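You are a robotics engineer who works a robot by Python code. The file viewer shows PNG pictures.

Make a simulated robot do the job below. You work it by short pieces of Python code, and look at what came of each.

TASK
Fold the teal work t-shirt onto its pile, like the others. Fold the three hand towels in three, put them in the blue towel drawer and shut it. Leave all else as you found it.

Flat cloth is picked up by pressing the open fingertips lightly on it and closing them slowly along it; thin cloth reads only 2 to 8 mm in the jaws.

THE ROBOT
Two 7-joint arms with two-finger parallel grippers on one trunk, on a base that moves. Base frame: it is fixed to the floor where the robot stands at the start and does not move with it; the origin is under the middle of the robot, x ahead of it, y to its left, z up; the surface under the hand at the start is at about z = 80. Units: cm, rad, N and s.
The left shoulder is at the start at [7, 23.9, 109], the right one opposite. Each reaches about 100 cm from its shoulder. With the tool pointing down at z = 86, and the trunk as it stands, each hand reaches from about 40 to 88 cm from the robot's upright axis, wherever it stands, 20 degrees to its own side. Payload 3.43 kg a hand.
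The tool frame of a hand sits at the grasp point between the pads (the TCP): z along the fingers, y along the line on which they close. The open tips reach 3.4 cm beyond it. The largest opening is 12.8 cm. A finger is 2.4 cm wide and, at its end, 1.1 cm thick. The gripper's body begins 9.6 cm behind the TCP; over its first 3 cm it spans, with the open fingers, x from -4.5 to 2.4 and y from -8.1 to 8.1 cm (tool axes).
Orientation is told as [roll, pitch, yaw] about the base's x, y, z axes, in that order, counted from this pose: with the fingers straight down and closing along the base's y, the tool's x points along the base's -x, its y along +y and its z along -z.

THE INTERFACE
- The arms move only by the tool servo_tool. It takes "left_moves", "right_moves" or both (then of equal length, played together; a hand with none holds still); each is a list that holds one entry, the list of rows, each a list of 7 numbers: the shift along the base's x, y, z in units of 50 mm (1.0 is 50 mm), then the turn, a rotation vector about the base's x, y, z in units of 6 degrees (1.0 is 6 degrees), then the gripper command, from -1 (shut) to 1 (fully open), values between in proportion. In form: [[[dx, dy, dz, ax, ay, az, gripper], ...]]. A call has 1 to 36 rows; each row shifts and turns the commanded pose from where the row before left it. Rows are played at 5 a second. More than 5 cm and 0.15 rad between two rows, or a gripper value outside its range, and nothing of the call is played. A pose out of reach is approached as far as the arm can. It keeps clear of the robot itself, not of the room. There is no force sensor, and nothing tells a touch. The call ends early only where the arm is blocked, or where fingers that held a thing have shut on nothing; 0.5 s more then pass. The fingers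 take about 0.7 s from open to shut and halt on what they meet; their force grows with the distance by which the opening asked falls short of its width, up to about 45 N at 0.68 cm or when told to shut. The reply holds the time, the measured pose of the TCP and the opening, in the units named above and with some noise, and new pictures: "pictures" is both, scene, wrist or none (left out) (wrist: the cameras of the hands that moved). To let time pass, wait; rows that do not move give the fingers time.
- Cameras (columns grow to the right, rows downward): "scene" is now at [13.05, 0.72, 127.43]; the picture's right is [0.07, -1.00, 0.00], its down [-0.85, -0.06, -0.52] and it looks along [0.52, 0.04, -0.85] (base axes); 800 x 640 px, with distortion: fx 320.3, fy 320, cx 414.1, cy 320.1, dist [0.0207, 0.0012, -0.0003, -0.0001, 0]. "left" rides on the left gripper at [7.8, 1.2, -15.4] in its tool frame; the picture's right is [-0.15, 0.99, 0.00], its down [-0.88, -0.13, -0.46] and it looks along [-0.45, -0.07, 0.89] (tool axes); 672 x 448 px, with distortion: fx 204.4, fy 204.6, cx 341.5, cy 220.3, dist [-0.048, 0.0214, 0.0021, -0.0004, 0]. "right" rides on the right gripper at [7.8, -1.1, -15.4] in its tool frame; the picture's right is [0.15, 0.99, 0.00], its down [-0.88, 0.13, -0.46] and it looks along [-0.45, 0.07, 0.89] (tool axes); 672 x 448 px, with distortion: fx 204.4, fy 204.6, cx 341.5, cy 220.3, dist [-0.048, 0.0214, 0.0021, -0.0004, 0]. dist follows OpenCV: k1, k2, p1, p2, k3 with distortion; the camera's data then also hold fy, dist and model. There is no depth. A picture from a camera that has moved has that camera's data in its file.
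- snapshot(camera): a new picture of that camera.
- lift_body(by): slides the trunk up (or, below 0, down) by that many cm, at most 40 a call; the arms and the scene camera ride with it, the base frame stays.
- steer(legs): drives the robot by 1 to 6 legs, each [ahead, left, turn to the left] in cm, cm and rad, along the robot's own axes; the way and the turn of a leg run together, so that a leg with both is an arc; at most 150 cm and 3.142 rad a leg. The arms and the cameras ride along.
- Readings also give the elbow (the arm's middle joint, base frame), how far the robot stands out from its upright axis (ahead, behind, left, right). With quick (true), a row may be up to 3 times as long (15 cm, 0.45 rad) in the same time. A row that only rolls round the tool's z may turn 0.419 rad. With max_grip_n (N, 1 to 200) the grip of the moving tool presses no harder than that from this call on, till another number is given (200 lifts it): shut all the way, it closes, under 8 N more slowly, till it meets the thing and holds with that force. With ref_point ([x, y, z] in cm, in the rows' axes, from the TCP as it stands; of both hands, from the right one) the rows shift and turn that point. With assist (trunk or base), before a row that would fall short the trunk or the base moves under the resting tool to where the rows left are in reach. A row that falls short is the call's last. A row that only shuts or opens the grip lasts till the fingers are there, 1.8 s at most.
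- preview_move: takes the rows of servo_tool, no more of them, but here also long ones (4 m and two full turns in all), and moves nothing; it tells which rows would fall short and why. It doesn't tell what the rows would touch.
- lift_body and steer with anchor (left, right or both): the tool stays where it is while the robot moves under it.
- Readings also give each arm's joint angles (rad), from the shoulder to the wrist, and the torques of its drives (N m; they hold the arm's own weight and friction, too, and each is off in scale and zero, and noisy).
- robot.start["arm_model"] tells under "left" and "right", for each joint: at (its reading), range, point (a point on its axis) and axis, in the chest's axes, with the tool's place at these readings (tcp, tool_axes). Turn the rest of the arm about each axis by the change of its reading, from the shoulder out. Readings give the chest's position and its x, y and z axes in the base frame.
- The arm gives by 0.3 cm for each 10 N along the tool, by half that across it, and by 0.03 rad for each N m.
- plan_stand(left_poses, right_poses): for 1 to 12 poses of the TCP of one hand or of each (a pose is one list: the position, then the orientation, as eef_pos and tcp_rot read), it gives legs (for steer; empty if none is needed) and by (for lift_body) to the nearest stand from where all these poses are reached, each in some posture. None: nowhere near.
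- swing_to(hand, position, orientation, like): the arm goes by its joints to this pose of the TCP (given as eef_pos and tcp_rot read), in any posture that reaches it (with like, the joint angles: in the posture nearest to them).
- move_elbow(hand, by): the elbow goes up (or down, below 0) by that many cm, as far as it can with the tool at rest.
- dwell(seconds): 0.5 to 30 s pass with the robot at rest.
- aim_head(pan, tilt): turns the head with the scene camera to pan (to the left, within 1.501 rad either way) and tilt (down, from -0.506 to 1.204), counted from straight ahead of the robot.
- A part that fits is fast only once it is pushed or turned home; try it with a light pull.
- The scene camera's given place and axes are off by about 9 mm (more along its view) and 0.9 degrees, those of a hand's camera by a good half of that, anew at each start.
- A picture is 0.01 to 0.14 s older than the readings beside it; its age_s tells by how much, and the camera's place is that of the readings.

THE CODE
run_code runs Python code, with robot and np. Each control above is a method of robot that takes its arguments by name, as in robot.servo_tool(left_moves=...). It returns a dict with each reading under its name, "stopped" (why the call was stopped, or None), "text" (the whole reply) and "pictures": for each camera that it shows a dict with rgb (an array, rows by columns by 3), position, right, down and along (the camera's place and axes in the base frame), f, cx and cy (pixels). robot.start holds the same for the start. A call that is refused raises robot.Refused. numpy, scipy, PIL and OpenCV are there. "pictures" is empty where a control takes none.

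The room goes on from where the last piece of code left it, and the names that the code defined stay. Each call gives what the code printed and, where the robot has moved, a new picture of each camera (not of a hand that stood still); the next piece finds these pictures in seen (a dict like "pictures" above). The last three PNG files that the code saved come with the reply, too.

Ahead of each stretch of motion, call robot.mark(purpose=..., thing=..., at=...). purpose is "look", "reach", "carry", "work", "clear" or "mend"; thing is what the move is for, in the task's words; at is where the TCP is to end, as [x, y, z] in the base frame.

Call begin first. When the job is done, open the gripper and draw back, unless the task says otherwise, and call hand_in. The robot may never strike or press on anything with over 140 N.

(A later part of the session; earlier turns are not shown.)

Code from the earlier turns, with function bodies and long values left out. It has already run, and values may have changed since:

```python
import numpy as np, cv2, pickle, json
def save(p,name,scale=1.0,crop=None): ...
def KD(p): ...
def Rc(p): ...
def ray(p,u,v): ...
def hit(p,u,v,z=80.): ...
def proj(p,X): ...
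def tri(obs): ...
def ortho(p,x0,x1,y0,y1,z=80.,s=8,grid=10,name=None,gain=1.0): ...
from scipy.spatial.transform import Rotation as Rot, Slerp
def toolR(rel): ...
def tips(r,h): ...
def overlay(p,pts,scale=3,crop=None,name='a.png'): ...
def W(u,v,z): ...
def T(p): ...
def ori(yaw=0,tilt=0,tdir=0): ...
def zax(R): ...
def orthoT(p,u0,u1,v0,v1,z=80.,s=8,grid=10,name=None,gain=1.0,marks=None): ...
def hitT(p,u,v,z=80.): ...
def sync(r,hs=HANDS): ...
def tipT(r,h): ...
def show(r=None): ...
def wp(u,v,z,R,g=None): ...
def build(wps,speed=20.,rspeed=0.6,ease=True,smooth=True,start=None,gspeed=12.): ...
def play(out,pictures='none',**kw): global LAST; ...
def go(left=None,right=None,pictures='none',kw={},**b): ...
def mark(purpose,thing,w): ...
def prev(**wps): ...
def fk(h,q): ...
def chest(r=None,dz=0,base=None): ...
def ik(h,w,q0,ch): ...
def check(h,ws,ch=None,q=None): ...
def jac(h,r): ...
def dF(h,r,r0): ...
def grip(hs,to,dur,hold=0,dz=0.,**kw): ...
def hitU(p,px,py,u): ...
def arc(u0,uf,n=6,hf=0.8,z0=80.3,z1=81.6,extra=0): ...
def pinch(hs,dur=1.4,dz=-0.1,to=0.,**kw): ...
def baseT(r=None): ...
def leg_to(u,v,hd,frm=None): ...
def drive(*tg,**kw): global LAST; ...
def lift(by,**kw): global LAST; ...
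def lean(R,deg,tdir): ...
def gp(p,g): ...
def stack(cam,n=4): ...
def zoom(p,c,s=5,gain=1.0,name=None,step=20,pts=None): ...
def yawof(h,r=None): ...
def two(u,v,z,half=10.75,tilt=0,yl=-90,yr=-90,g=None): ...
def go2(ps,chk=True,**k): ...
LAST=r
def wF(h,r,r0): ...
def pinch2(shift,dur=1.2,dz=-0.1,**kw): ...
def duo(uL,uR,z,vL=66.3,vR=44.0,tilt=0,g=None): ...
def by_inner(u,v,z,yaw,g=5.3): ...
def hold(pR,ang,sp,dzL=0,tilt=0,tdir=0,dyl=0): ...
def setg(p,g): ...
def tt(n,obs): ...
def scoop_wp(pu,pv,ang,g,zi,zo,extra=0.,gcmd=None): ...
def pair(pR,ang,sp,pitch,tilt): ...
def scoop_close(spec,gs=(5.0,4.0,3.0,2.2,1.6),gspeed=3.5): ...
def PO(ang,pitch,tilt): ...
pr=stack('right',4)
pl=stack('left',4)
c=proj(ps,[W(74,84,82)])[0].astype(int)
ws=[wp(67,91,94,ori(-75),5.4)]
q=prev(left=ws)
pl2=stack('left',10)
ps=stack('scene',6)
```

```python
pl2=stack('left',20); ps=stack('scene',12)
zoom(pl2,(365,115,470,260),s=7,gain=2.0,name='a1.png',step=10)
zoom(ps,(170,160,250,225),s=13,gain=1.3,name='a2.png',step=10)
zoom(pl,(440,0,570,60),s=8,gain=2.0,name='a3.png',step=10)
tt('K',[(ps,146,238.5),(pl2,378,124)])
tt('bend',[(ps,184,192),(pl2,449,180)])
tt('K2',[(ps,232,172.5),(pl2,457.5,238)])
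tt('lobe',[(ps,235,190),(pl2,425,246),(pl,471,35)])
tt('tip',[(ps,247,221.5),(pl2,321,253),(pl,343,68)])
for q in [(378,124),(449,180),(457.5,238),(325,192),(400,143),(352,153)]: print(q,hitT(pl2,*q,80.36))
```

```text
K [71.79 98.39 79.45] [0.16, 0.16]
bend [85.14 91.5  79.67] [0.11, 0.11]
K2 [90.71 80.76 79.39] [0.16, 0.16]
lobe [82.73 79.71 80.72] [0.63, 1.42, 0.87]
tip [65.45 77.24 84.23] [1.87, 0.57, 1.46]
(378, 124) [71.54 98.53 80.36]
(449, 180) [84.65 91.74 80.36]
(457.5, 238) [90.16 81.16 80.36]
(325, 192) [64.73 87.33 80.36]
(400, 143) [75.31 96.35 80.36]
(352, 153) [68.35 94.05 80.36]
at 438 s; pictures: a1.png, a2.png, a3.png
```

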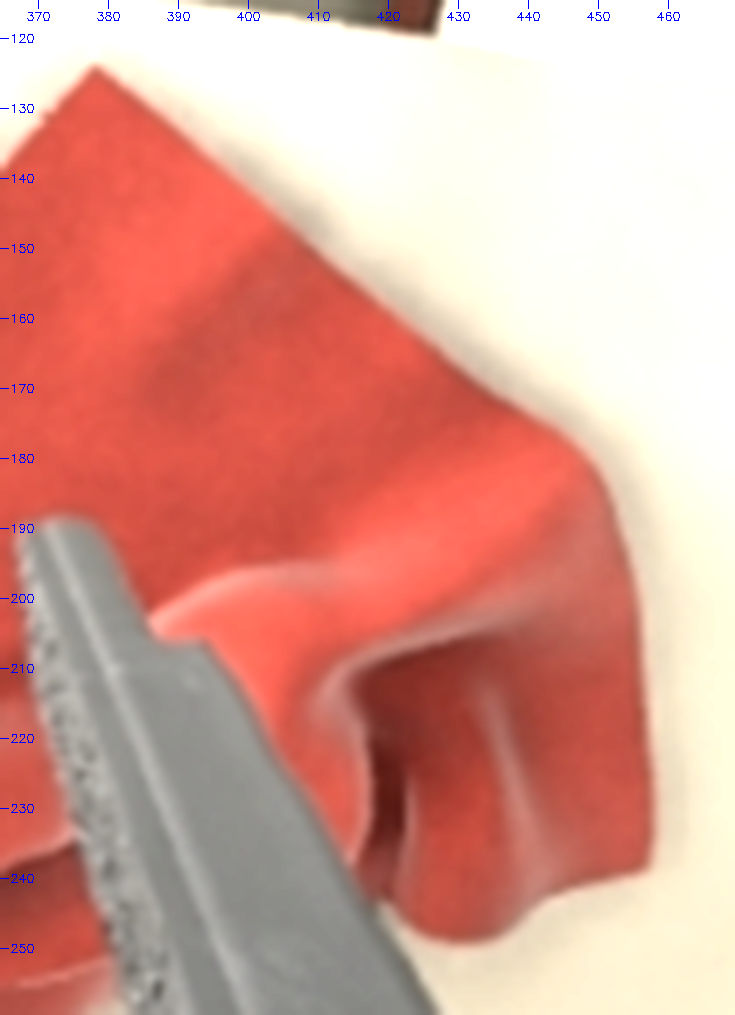

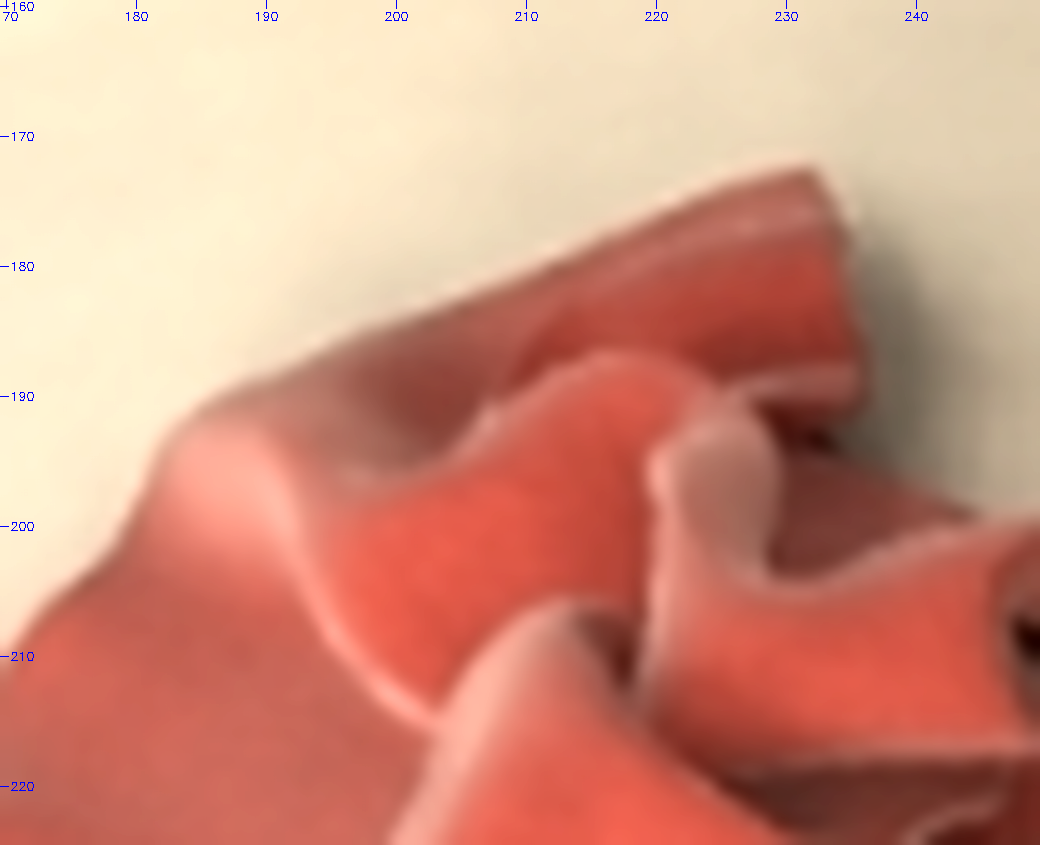

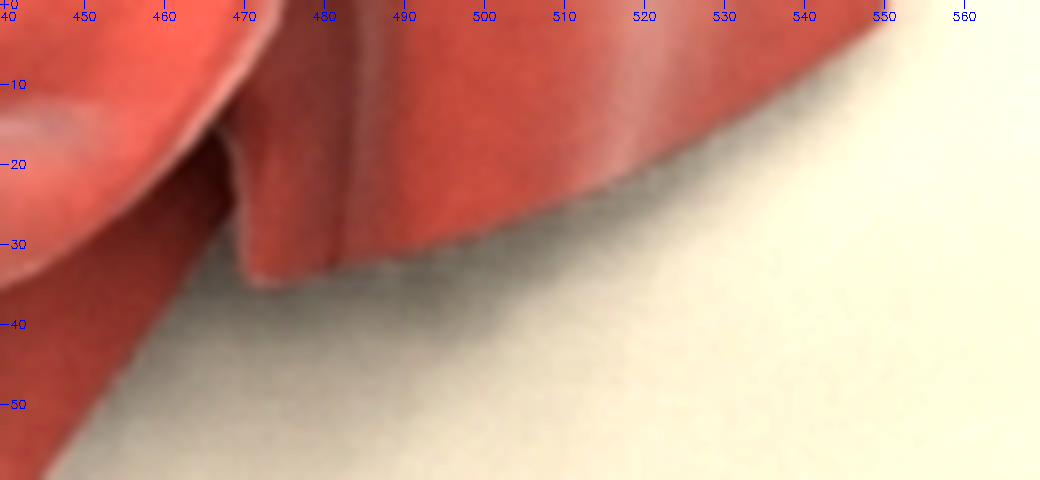

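```python
ws=[wp(71.2,93.4,86.5,ori(-38),5.3),wp(72.0,93.9,82.0,ori(-31),5.3)]
q=prev(left=ws+[wp(72.0,93.9,80.05,ori(-31)),wp(42,92,83,ori(-20))]); assert 'every row' in q['text']
mark('reach','red hand towel',wp(72.0,93.9,80.05,ori(-31)))
r=go(left=ws,speed=[14.,8.],rspeed=0.7)
show()
pl2=stack('left',8)
def fingers(h,z=80.36):
    R=Rot.from_euler('xyz',LAST[h+'_tcp_rot']); M=toolR(R); c=np.array(LAST[h+'_eef_pos'])+3.4*M[:,2]; g=LAST[h+'_finger_gap']
    return [T(c+M[:,1]*s*(g/2+d)+M[:,0]*x) for s in(1,-1) for d in(0,1.1) for x in(-1.2,1.2)]
orthoT(pl2,60,86,82,104,z=80.36,s=36,grid=5,name='a3.png',gain=1.9,marks=fingers('left'))
```

```text
every row is in reach
t 440.4 stopped None base [2.56, 58.56, -0.366] chest z 113.61
  left tip [72.12 93.92 81.89] err [ 0.12  0.01 -0.11] gap 5.3 q [1.85, 1.012, -2.162, 1.353, 1.796, -1.258, -0.016] elb [ 41.94 107.26 118.8 ]
  right tip [60.07 44.   94.95] err [ 0.08 -0.   -0.05] gap 6.03 q [1.796, 0.105, -1.728, 1.203, -1.237, 1.597, -0.723] elb [ 36.92  21.55 122.7 ]
at 440 s; pictures: scene, left, a3.png
```

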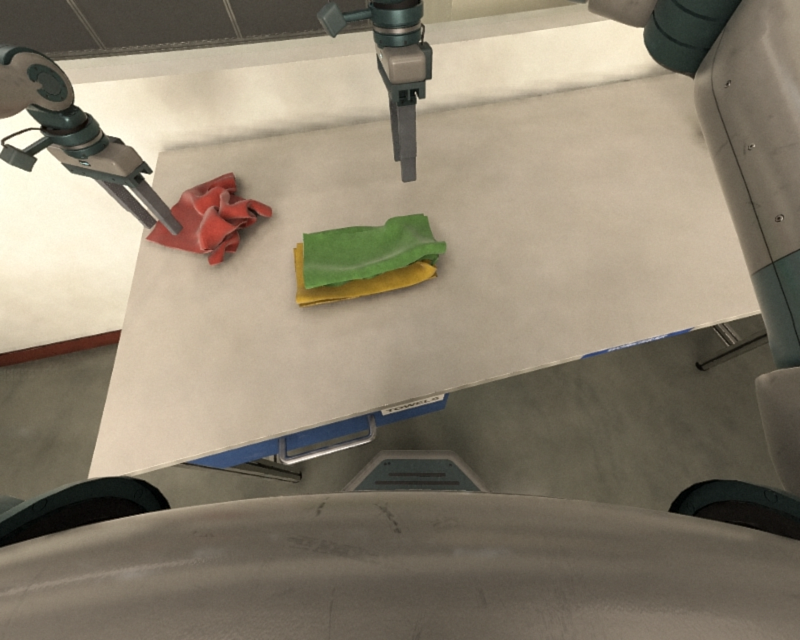

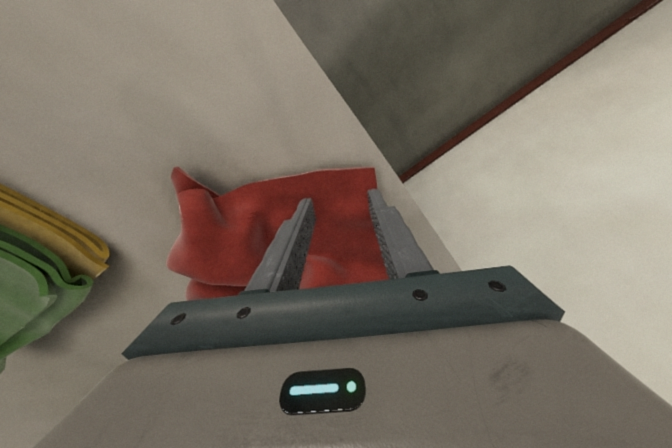

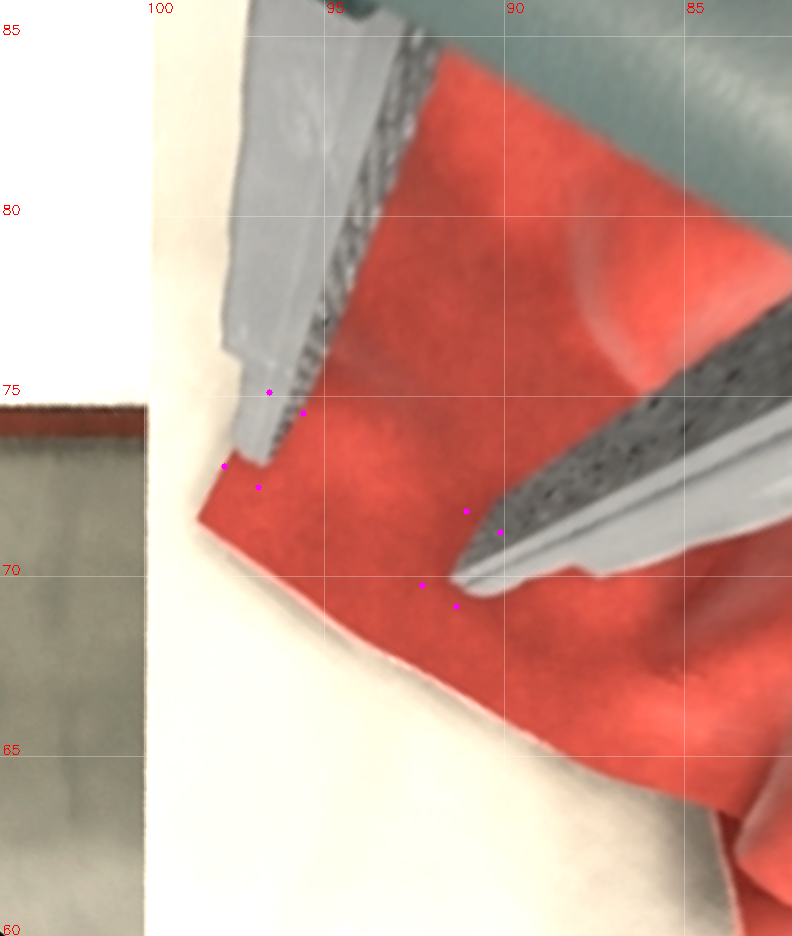

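```python
show()
w=wp(71.8,93.75,80.05,ori(-31),5.3)
mark('reach','red hand towel',w)
r=go(left=[w],speed=5.)
print(tipT(r,'left'))
r=pinch2({'left':(-1.24,-2.06)},dur=1.2,dz=-0.1)
show()
pl2=stack('left',4)
zoom(pl2,(220,130,460,300),s=4,gain=1.9,name='a2.png')
```

```text
t 440.4 stopped None base [2.56, 58.56, -0.366] chest z 113.61
  left tip [72.12 93.92 81.89] err [ 0.12  0.01 -0.11] gap 5.3 q [1.85, 1.012, -2.162, 1.353, 1.796, -1.258, -0.016] elb [ 41.94 107.26 118.8 ]
  right tip [60.07 44.   94.95] err [ 0.08 -0.   -0.05] gap 6.03 q [1.796, 0.105, -1.728, 1.203, -1.237, 1.597, -0.723] elb [ 36.92  21.55 122.7 ]
[71.97 93.78 80.36]
t 443.5 stopped None base [2.56, 58.56, -0.366] chest z 113.61
  left tip [70.81 91.76 80.33] err [0.25 0.04 0.38] gap 0.44 q [1.822, 1.009, -2.15, 1.421, 1.763, -1.229, 0.068] elb [ 42.15 107.19 118.2 ]
  right tip [59.98 44.03 95.01] err [-0.01  0.03  0.01] gap 6.03 q [1.794, 0.105, -1.728, 1.201, -1.237, 1.599, -0.723] elb [ 36.91  21.64 122.7 ]
at 444 s; pictures: scene, left, a2.png
```

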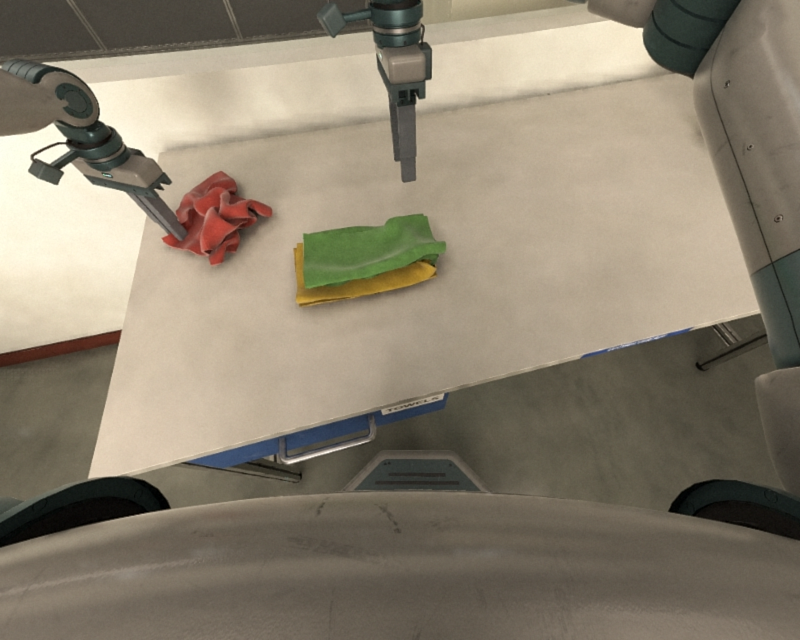

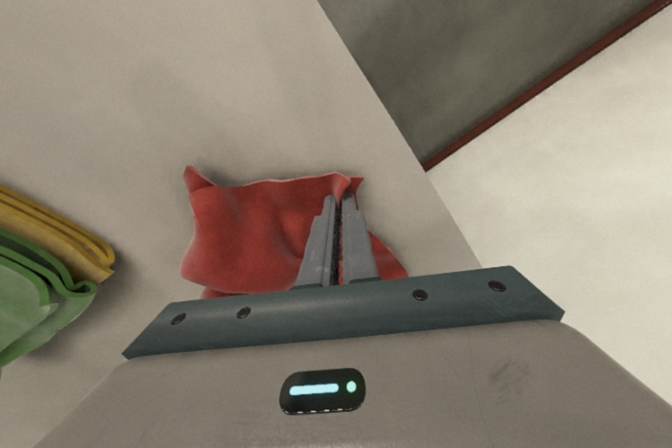

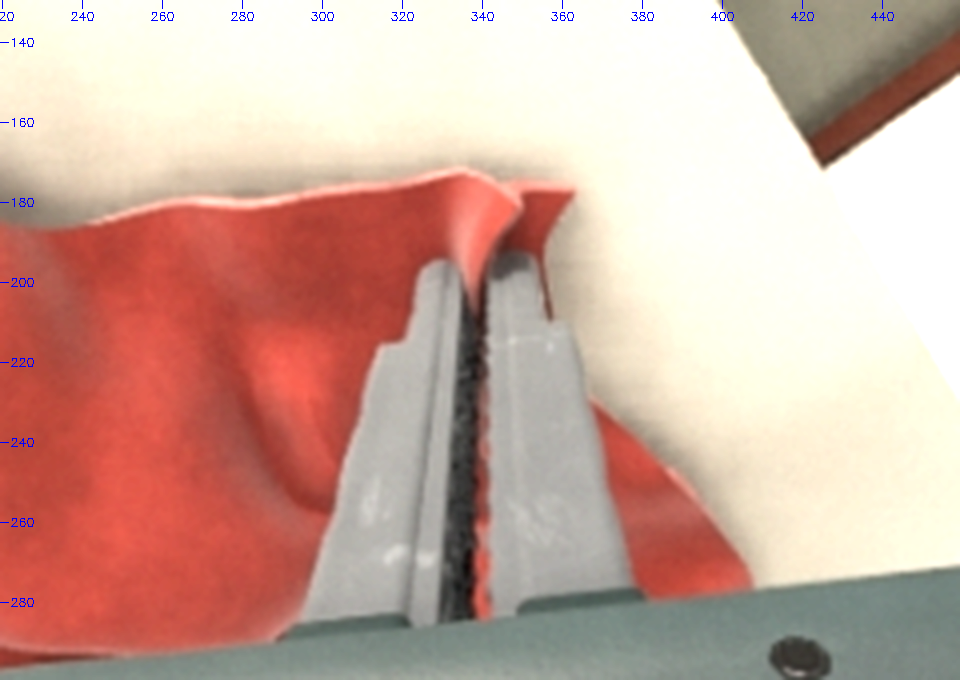

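```python
ws=[wp(66,94.5,82.5,ori(-28)),wp(55,96,83.2,ori(-22)),wp(43,96,83.2,ori(-18))]
q=prev(left=ws); assert 'every row' in q['text']
mark('work','red hand towel',ws[-1])
r=go(left=ws,speed=16.)
show()
ps=stack('scene',8); pl2=stack('left',6)
c=proj(ps,[W(60,86,81)])[0].astype(int); zoom(ps,(c[0]-100,c[1]-80,c[0]+100,c[1]+100),s=6,gain=1.2,name='a1.png',step=20)
zoom(pl2,(180,130,460,300),s=4,gain=1.9,name='a2.png')
orthoT(ps,36,90,60,104,z=80.5,s=18,grid=5,name='a3.png',gain=1.2)
```

```text
every row is in reach
t 446.5 stopped None base [2.56, 58.55, -0.366] chest z 113.61
  left tip [43.18 96.03 83.14] err [ 0.17  0.   -0.06] gap 0.44 q [1.957, 1.644, -2.044, 2.328, 1.484, -1.527, 0.639] elb [ 20.62 121.38 112.2 ]
  right tip [60.03 44.01 94.98] err [ 0.04  0.01 -0.02] gap 6.03 q [1.794, 0.105, -1.728, 1.199, -1.237, 1.599, -0.726] elb [ 36.91  21.64 122.7 ]
at 447 s; pictures: scene, left, a1.png, a2.png, a3.png
```

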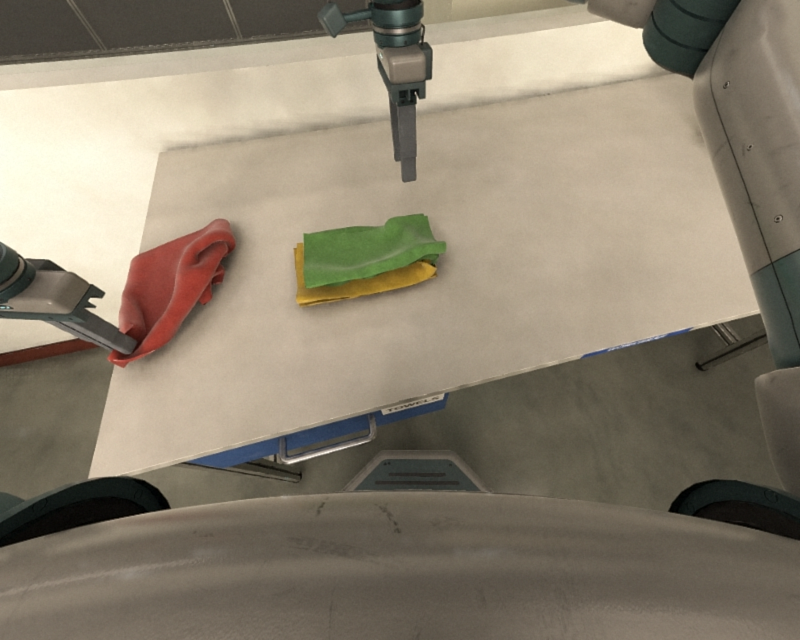

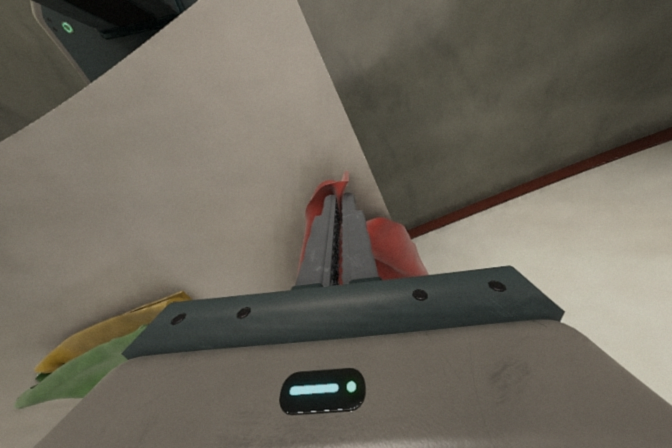

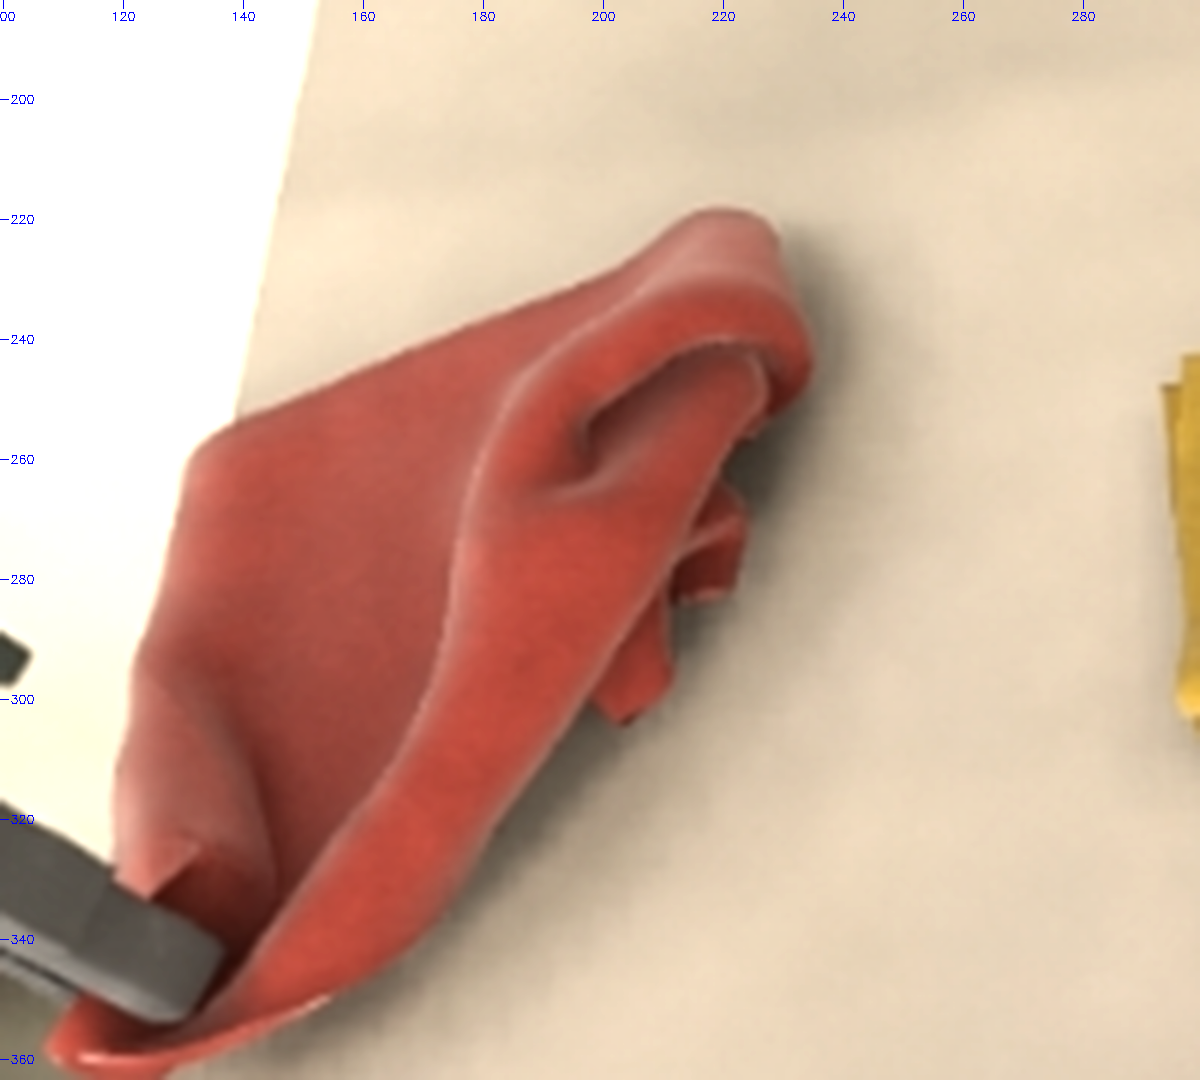

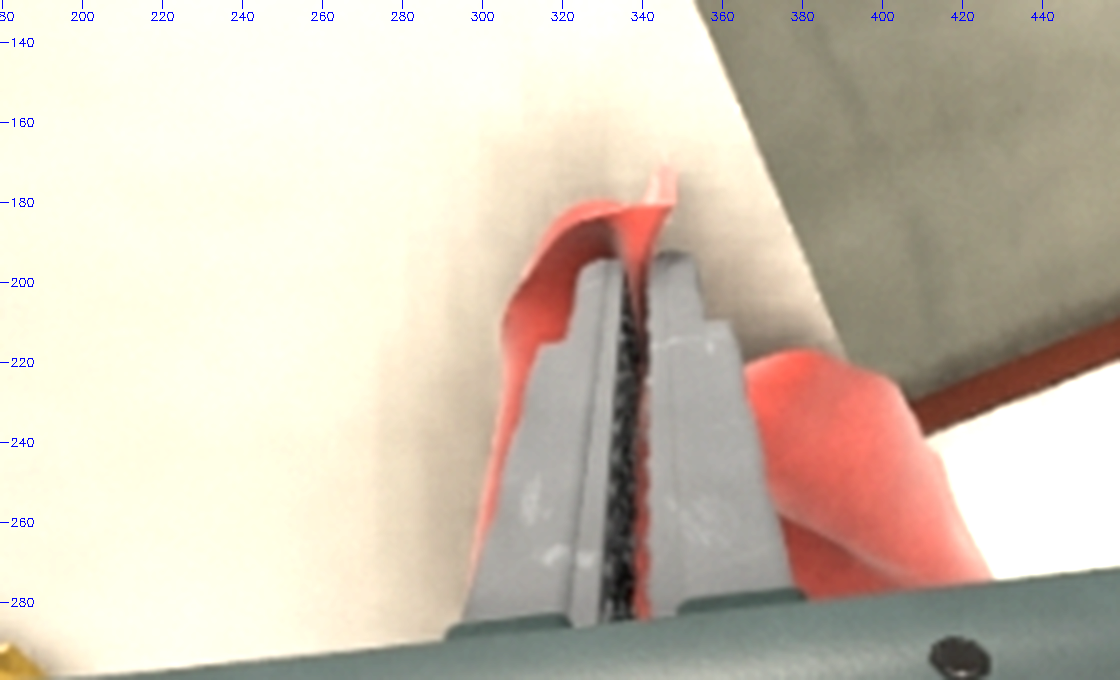

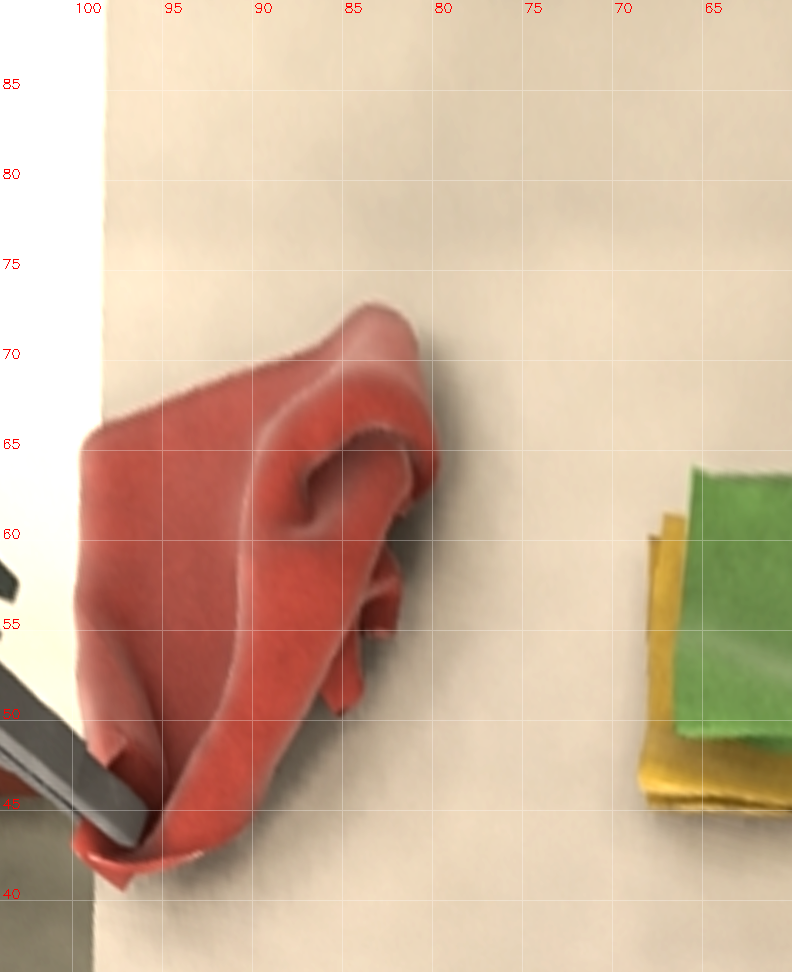

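```python
def ride(w,frm,to,dz=0):
    """pose which, riding with the base from frm to to, ends as w"""
    d=to[2]-frm[2]; p=T(w[0]); a=np.radians(-d); x=p[:2]-np.array(to[:2]); x=np.array([x[0]*np.cos(a)-x[1]*np.sin(a),x[0]*np.sin(a)+x[1]*np.cos(a)])+np.array(frm[:2])
    return wp(x[0],x[1],p[2]-dz,Rot.from_euler('z',a)*w[1],w[2])
B1=(-20,76,0); b0=baseT()
wR=ride(wp(38,56,113,PO(90,50,0),6.0),b0,B1,21); print(T(wR[0]))
Lw=[wp(45,92,95,ori(-45)),wp(42,88,109,ori(-90))]
Rw=[wp(53,34,96,PO(82,25,3)),wR]
check('left',[wp(42,88,130,ori(-90))],chest(base=(*b0,134.6))); check('left',[wp(42,88,130,ori(-90)),wp(27,87,90,ori(-90)),wp(36,87,82,ori(-90))],chest(base=(*B1,134.6)))
check('right',[wp(38,56,113,PO(90,50,0)),wp(42,82,107,PO(90,65,0)),wp(42,66,122,PO(90,0,0)),wp(27,66,90,PO(90,0,0))],chest(base=(*B1,134.6)))
mark('work','red hand towel',wp(42,88,130,ori(-90)))
r=go2(list(zip(Lw,Rw)),speed=18.,rspeed=0.65)
lift(21)
show()
```

```text
[47.25 24.28 92.  ]
left [ 42.  88. 130.] err 0.0 [ 2.3   1.32 -1.68  2.21  2.1  -1.93 -0.33] elbow [ 29. 116. 144.]
left [ 42.  88. 130.] err 0.0 [ 1.97  0.45 -1.61  1.49  1.93 -1.73 -0.51] elbow [ 23. 115. 150.]
left [27. 87. 90.] err 0.0 [ 1.36  0.55 -1.83  2.05  1.23 -1.33 -0.01] elbow [ 24. 119. 126.]
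left [36. 87. 82.] err 0.0 [ 1.27  0.46 -1.84  1.65  1.25 -1.2  -0.28] elbow [ 24. 116. 122.]
right [ 38.  56. 113.] err 0.0 [ 1.43  1.06 -1.5   1.76 -0.89  1.03 -1.1 ] elbow [ 10.  16. 132.]
right [ 42.  82. 107.] err 0.0 [ 1.23  0.59 -1.48  1.61 -0.92  0.63 -1.08] elbow [ 22.  31. 122.]
right [ 42.  66. 122.] err 0.0 [ 2.01  0.41 -1.87  1.57 -1.16  1.47 -0.49] elbow [ 24.  38. 151.]
right [27. 66. 90.] err 0.0 [ 1.51  0.47 -2.03  2.04 -1.85  1.17  0.07] elbow [ 26.  35. 131.]
chest z 134.64 None
t 453.7 stopped None base [2.56, 58.56, -0.366] chest z 134.64
  left tip [ 42.18  87.94 129.9 ] err [0. 0. 0.] gap 0.44 q [2.349, 1.321, -1.716, 2.234, 2.112, -1.92, -0.309] elb [ 29.47 116.69 143.9 ]
  right tip [ 47.36  24.36 112.89] err [0. 0. 0.] gap 6.03 q [1.401, 1.066, -1.449, 1.777, -0.918, 1.045, -1.082] elb [  9.8  -7.  131.1]
at 454 s; pictures: scene, right, left
```

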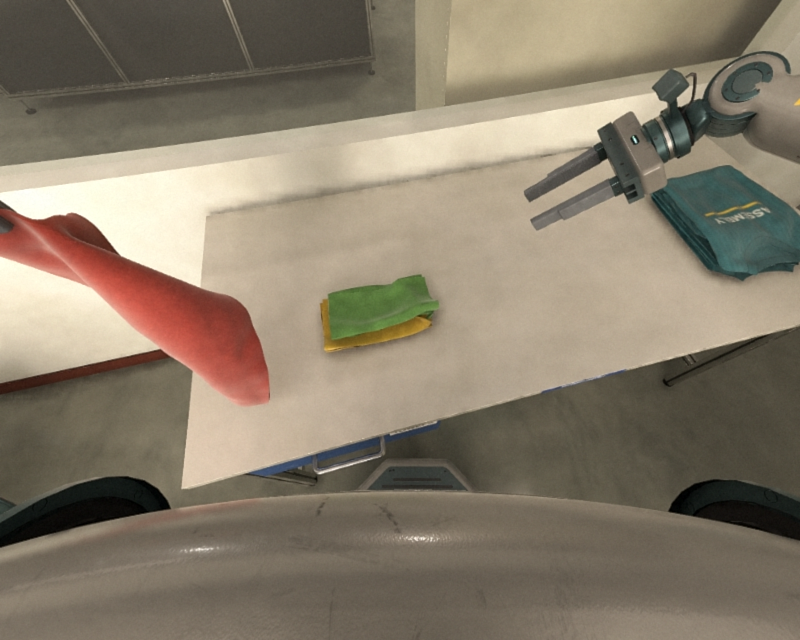

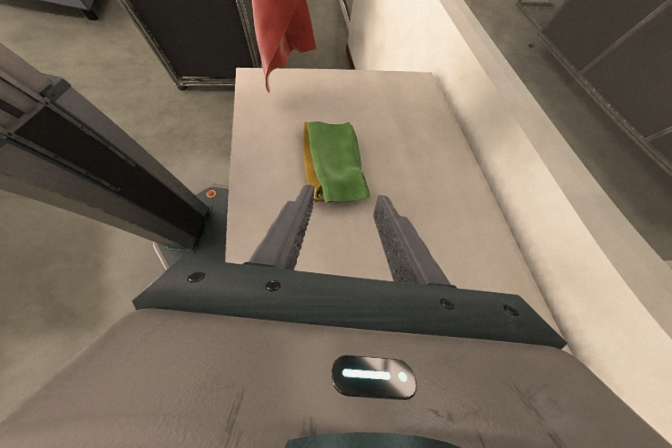

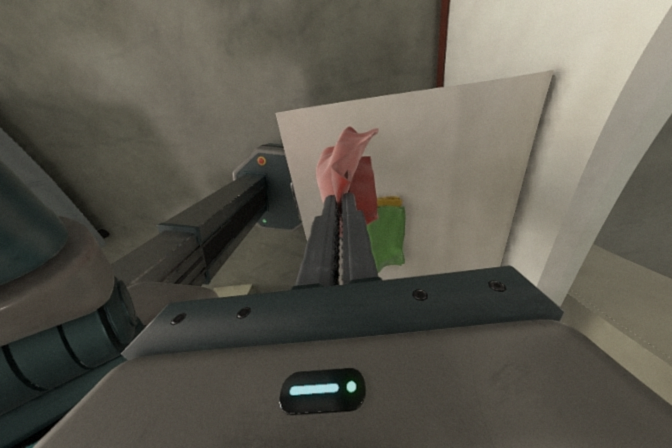

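```python
colR=stack('right',4); colL=stack('left',4); colB=baseT().copy(); colC=np.array(LAST['chest position'])
mark('reach','red hand towel',wp(42,82,107,PO(90,65,0)))
r=drive(B1,anchor='left'); show()
ps=stack('scene',6); pr=stack('right',6); pl=stack('left',4)
c=proj(ps,[W(42,88,108)])[0].astype(int); print(c); zoom(ps,(c[0]-110,max(0,c[1]-170),c[0]+110,c[1]+130),s=4,gain=1.2,name='a1.png',step=20)
zoom(pr,(200,0,480,220),s=4,gain=1.4,name='a2.png')
```

```text
base [-19.85  76.3   -0.26] None
t 463.0 stopped None base [-11.63, 77.98, -0.111] chest z 134.59
  left tip [ 42.34  88.06 129.93] err [0. 0. 0.] gap 0.44 q [2.063, 0.449, -1.73, 1.524, 2.004, -1.651, -0.51] elb [ 22.62 115.86 153.1 ]
  right tip [ 38.42  56.22 113.  ] err [0. 0. 0.] gap 6.03 q [1.403, 1.072, -1.447, 1.785, -0.918, 1.044, -1.077] elb [ 10.34  16.19 131.1 ]
[353 216]
at 463 s; pictures: scene, right, a1.png, a2.png
```

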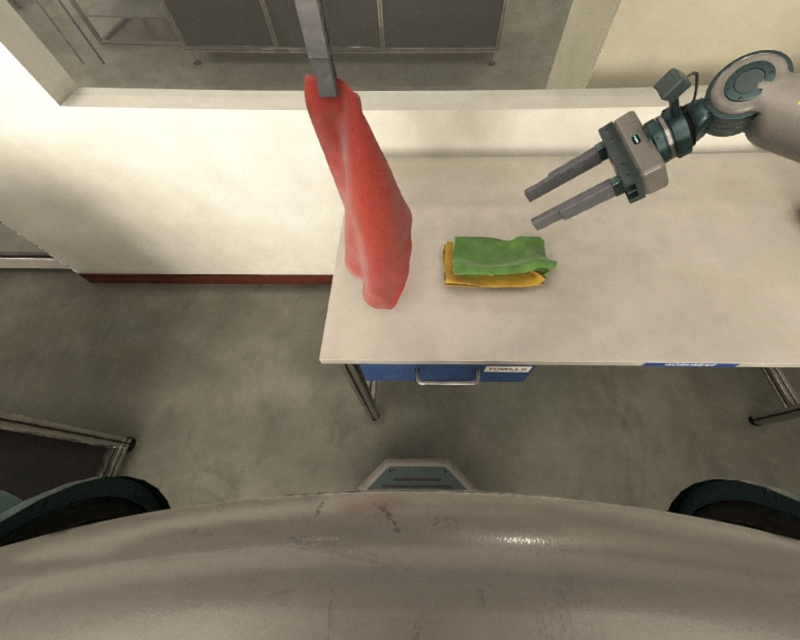

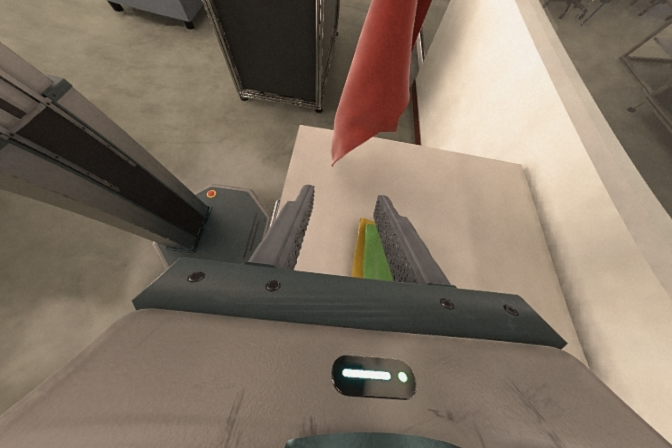

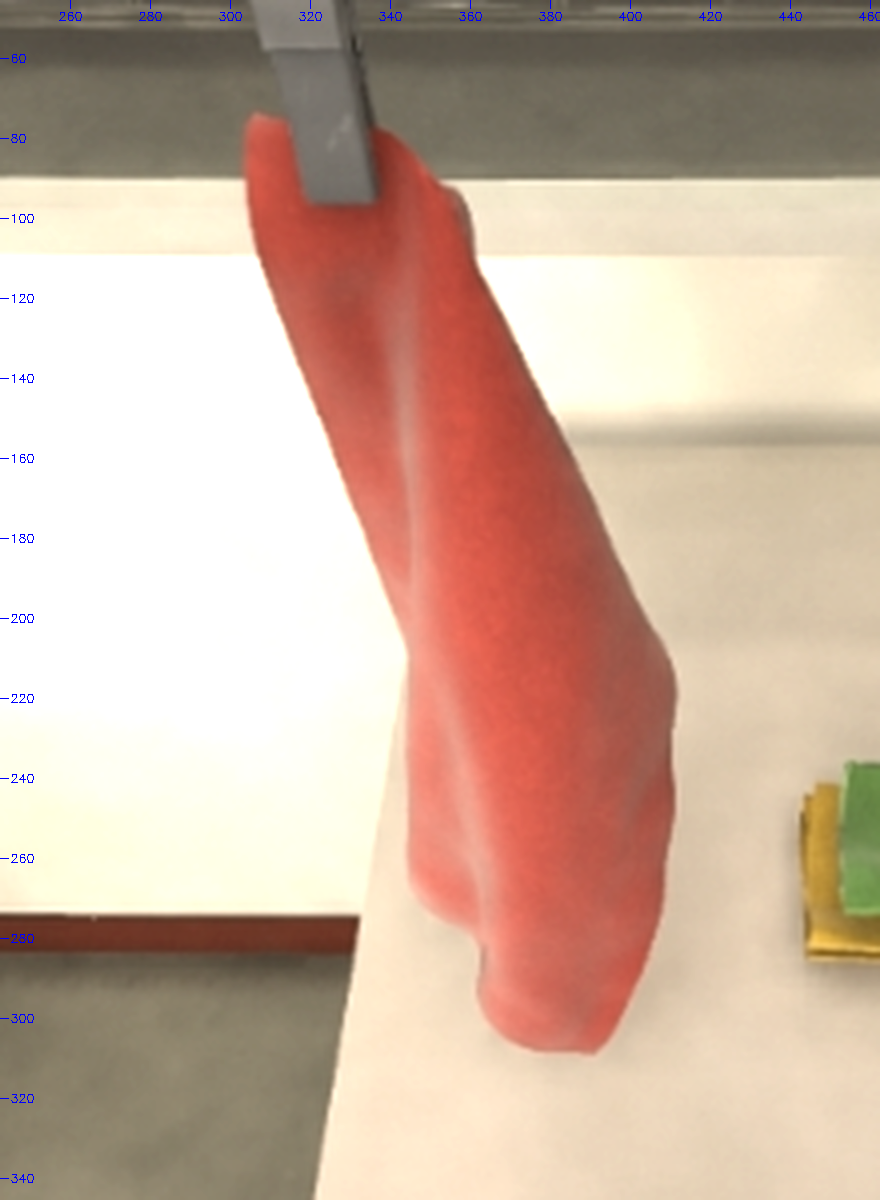

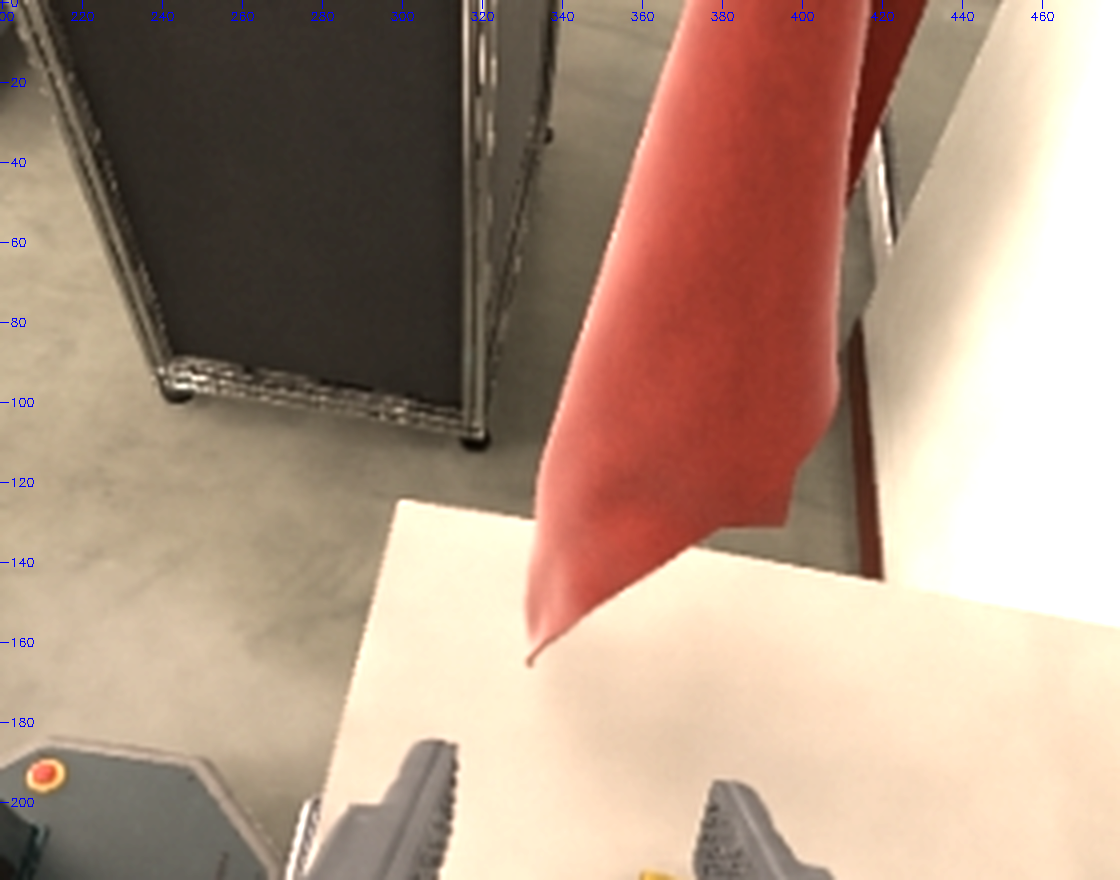

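```python
pl=stack('left',12); pr=stack('right',8)
zoom(pl,(300,110,410,250),s=8,gain=2.0,name='a1.png',step=10)
zoom(colR,(235,0,335,105),s=9,gain=1.6,name='a2.png',step=10)
zoom(pr,(350,0,450,140),s=7,gain=1.7,name='a3.png',step=10)
print(T(pl['position']),T(pr['position']),T(colR['position']))
```

```text
[ 43.45  95.83 148.71] [ 37.48  46.7  130.94] [ 43.97  15.51 130.93]
at 463 s; pictures: a1.png, a2.png, a3.png
```

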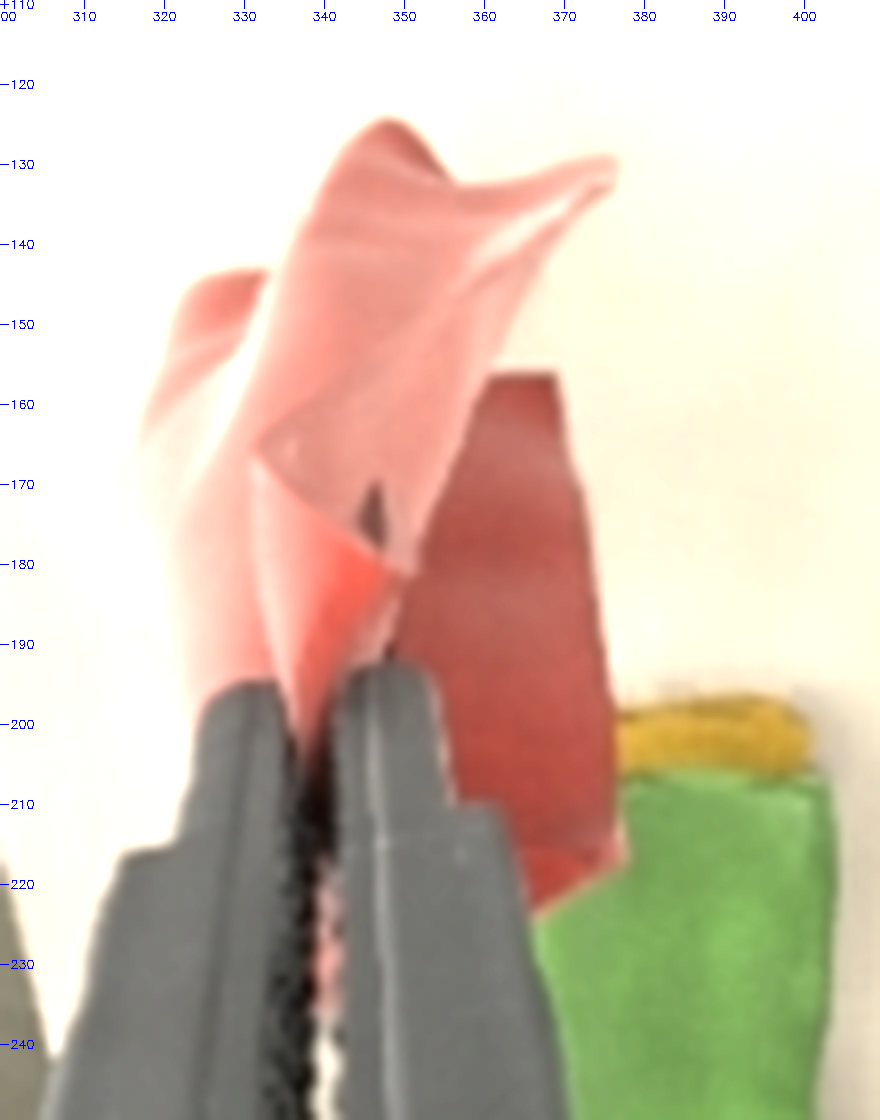

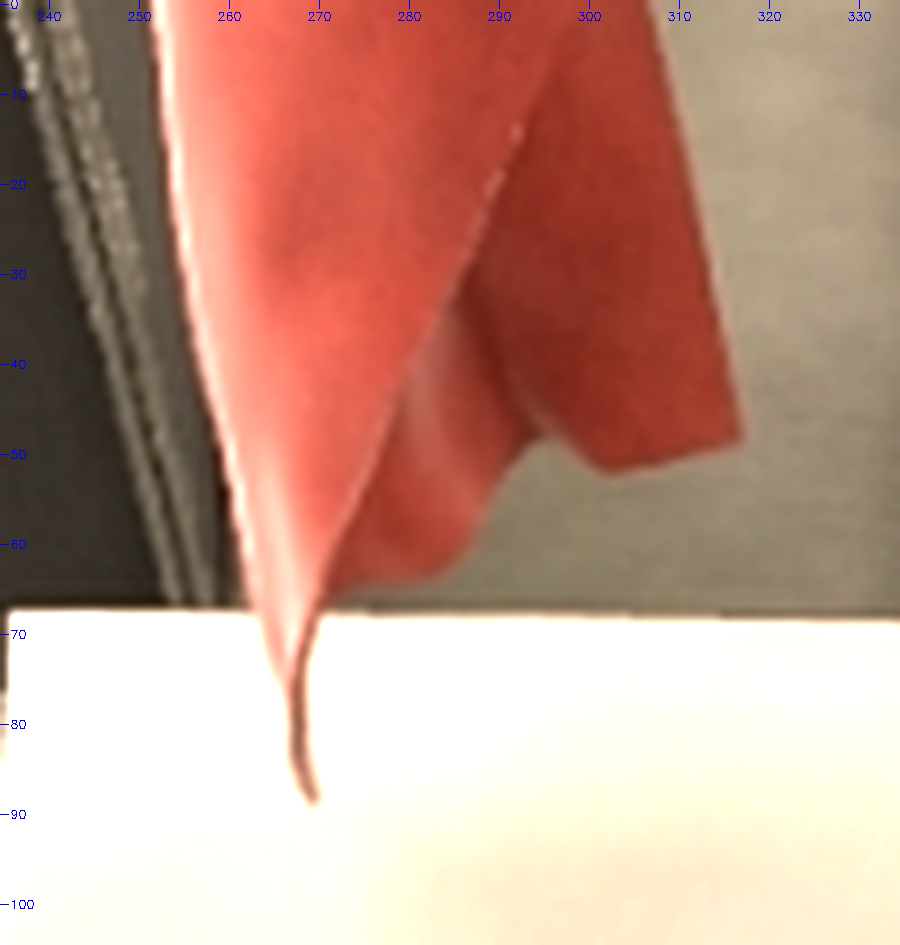

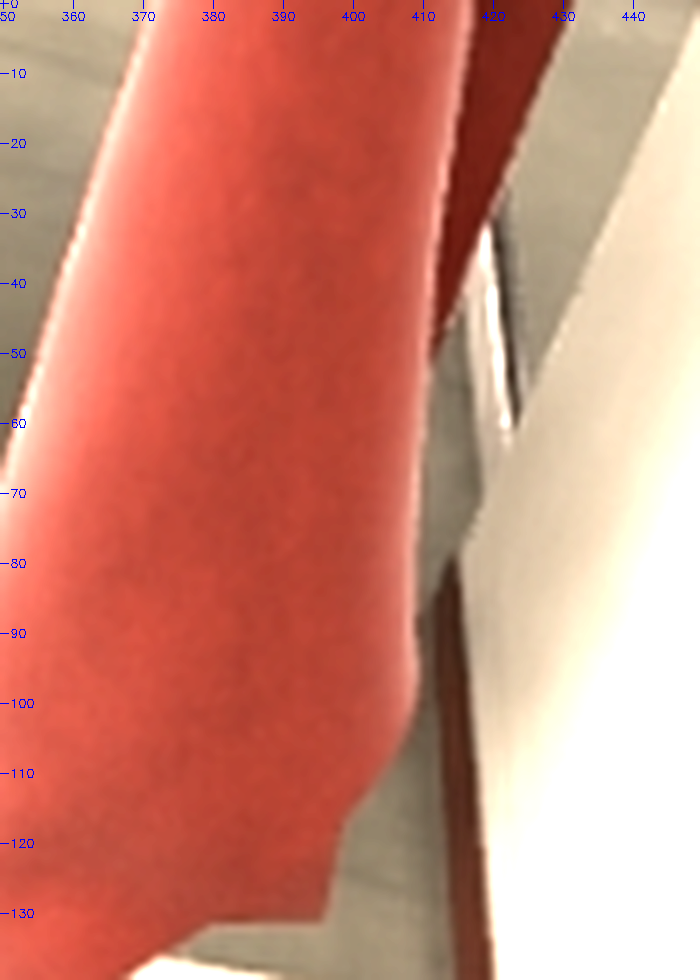

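```python
tt('K3',[(pl,376,130),(colR,317,48)])
tt('K4',[(pr,332,165),(colR,269,88)])
for z in (104,106,108,110): print(z,hitT(pl,369,156,z),hitT(pl,360,156,z))
for z in (120,124,127): print(z,hitT(pl,377,217,z))
tt('bump',[(pl,377,217),(ps,358,97)])
print(proj(pr,[W(47,86,107),W(47,86,104),W(44,84,100)]),proj(ps,[W(47,86,107)]))
```

```text
K3 [52.42 91.65 91.83] [0.54, 0.54]
K4 [36.42 82.28 84.96] [0.14, 0.14]
104 [ 48.22  87.62 104.  ] [ 46.32  87.89 104.  ]
106 [ 48.01  87.99 106.  ] [ 46.19  88.24 106.  ]
108 [ 47.79  88.36 108.  ] [ 46.06  88.6  108.  ]
110 [ 47.58  88.72 110.  ] [ 45.94  88.95 110.  ]
120 [ 46.99  81.11 120.  ]
124 [ 46.49  83.16 124.  ]
127 [ 46.13  84.7  127.  ]
bump [ 46.17  84.6  127.06] [0.13, 0.13]
[[397.07  85.94]
 [391.82 100.19]
 [372.2  120.61]] [[366.25 203.02]]
at 463 s; pictures: none, as the robot has not moved
```

```python
Lw=[wp(42.3,88,130,ori(-135)),wp(42.3,88,130,ori(-180))]
Rw=[wp(40.5,62,110,PO(90,62,0),5.0),wp(42,68,107,PO(90,75,0),4.0)]
mark('reach','red hand towel',wp(42,84,107,PO(90,75,0)))
r=go2(list(zip(Lw,Rw)),speed=12.,rspeed=0.6)
show()
ps=stack('scene',8); pr=stack('right',8); pl=stack('left',8)
c=proj(ps,[W(42,86,108)])[0].astype(int); zoom(ps,(c[0]-90,max(0,c[1]-160),c[0]+130,c[1]+120),s=4,gain=1.2,name='a1.png',step=20)
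zoom(pr,(240,0,460,280),s=4,gain=1.5,name='a2.png')
zoom(pl,(290,100,420,250),s=7,gain=1.8,name='a3.png',step=10)
```

```text
t 467.8 stopped None base [-11.63, 77.98, -0.111] chest z 134.62
  left tip [ 42.34  88.23 129.98] err [ 0.06  0.22 -0.02] gap 0.44 q [1.948, 0.459, -1.543, 1.527, 1.899, -1.773, -2.035] elb [ 24.19 116.23 149.4 ]
  right tip [ 42.02  68.04 106.99] err [0.02 0.04 0.  ] gap 4.11 q [1.012, 0.833, -1.255, 1.581, -0.627, 0.855, -1.48] elb [ 14.18  22.63 119.1 ]
at 472 s; pictures: scene, right, left, a1.png, a2.png, a3.png
```

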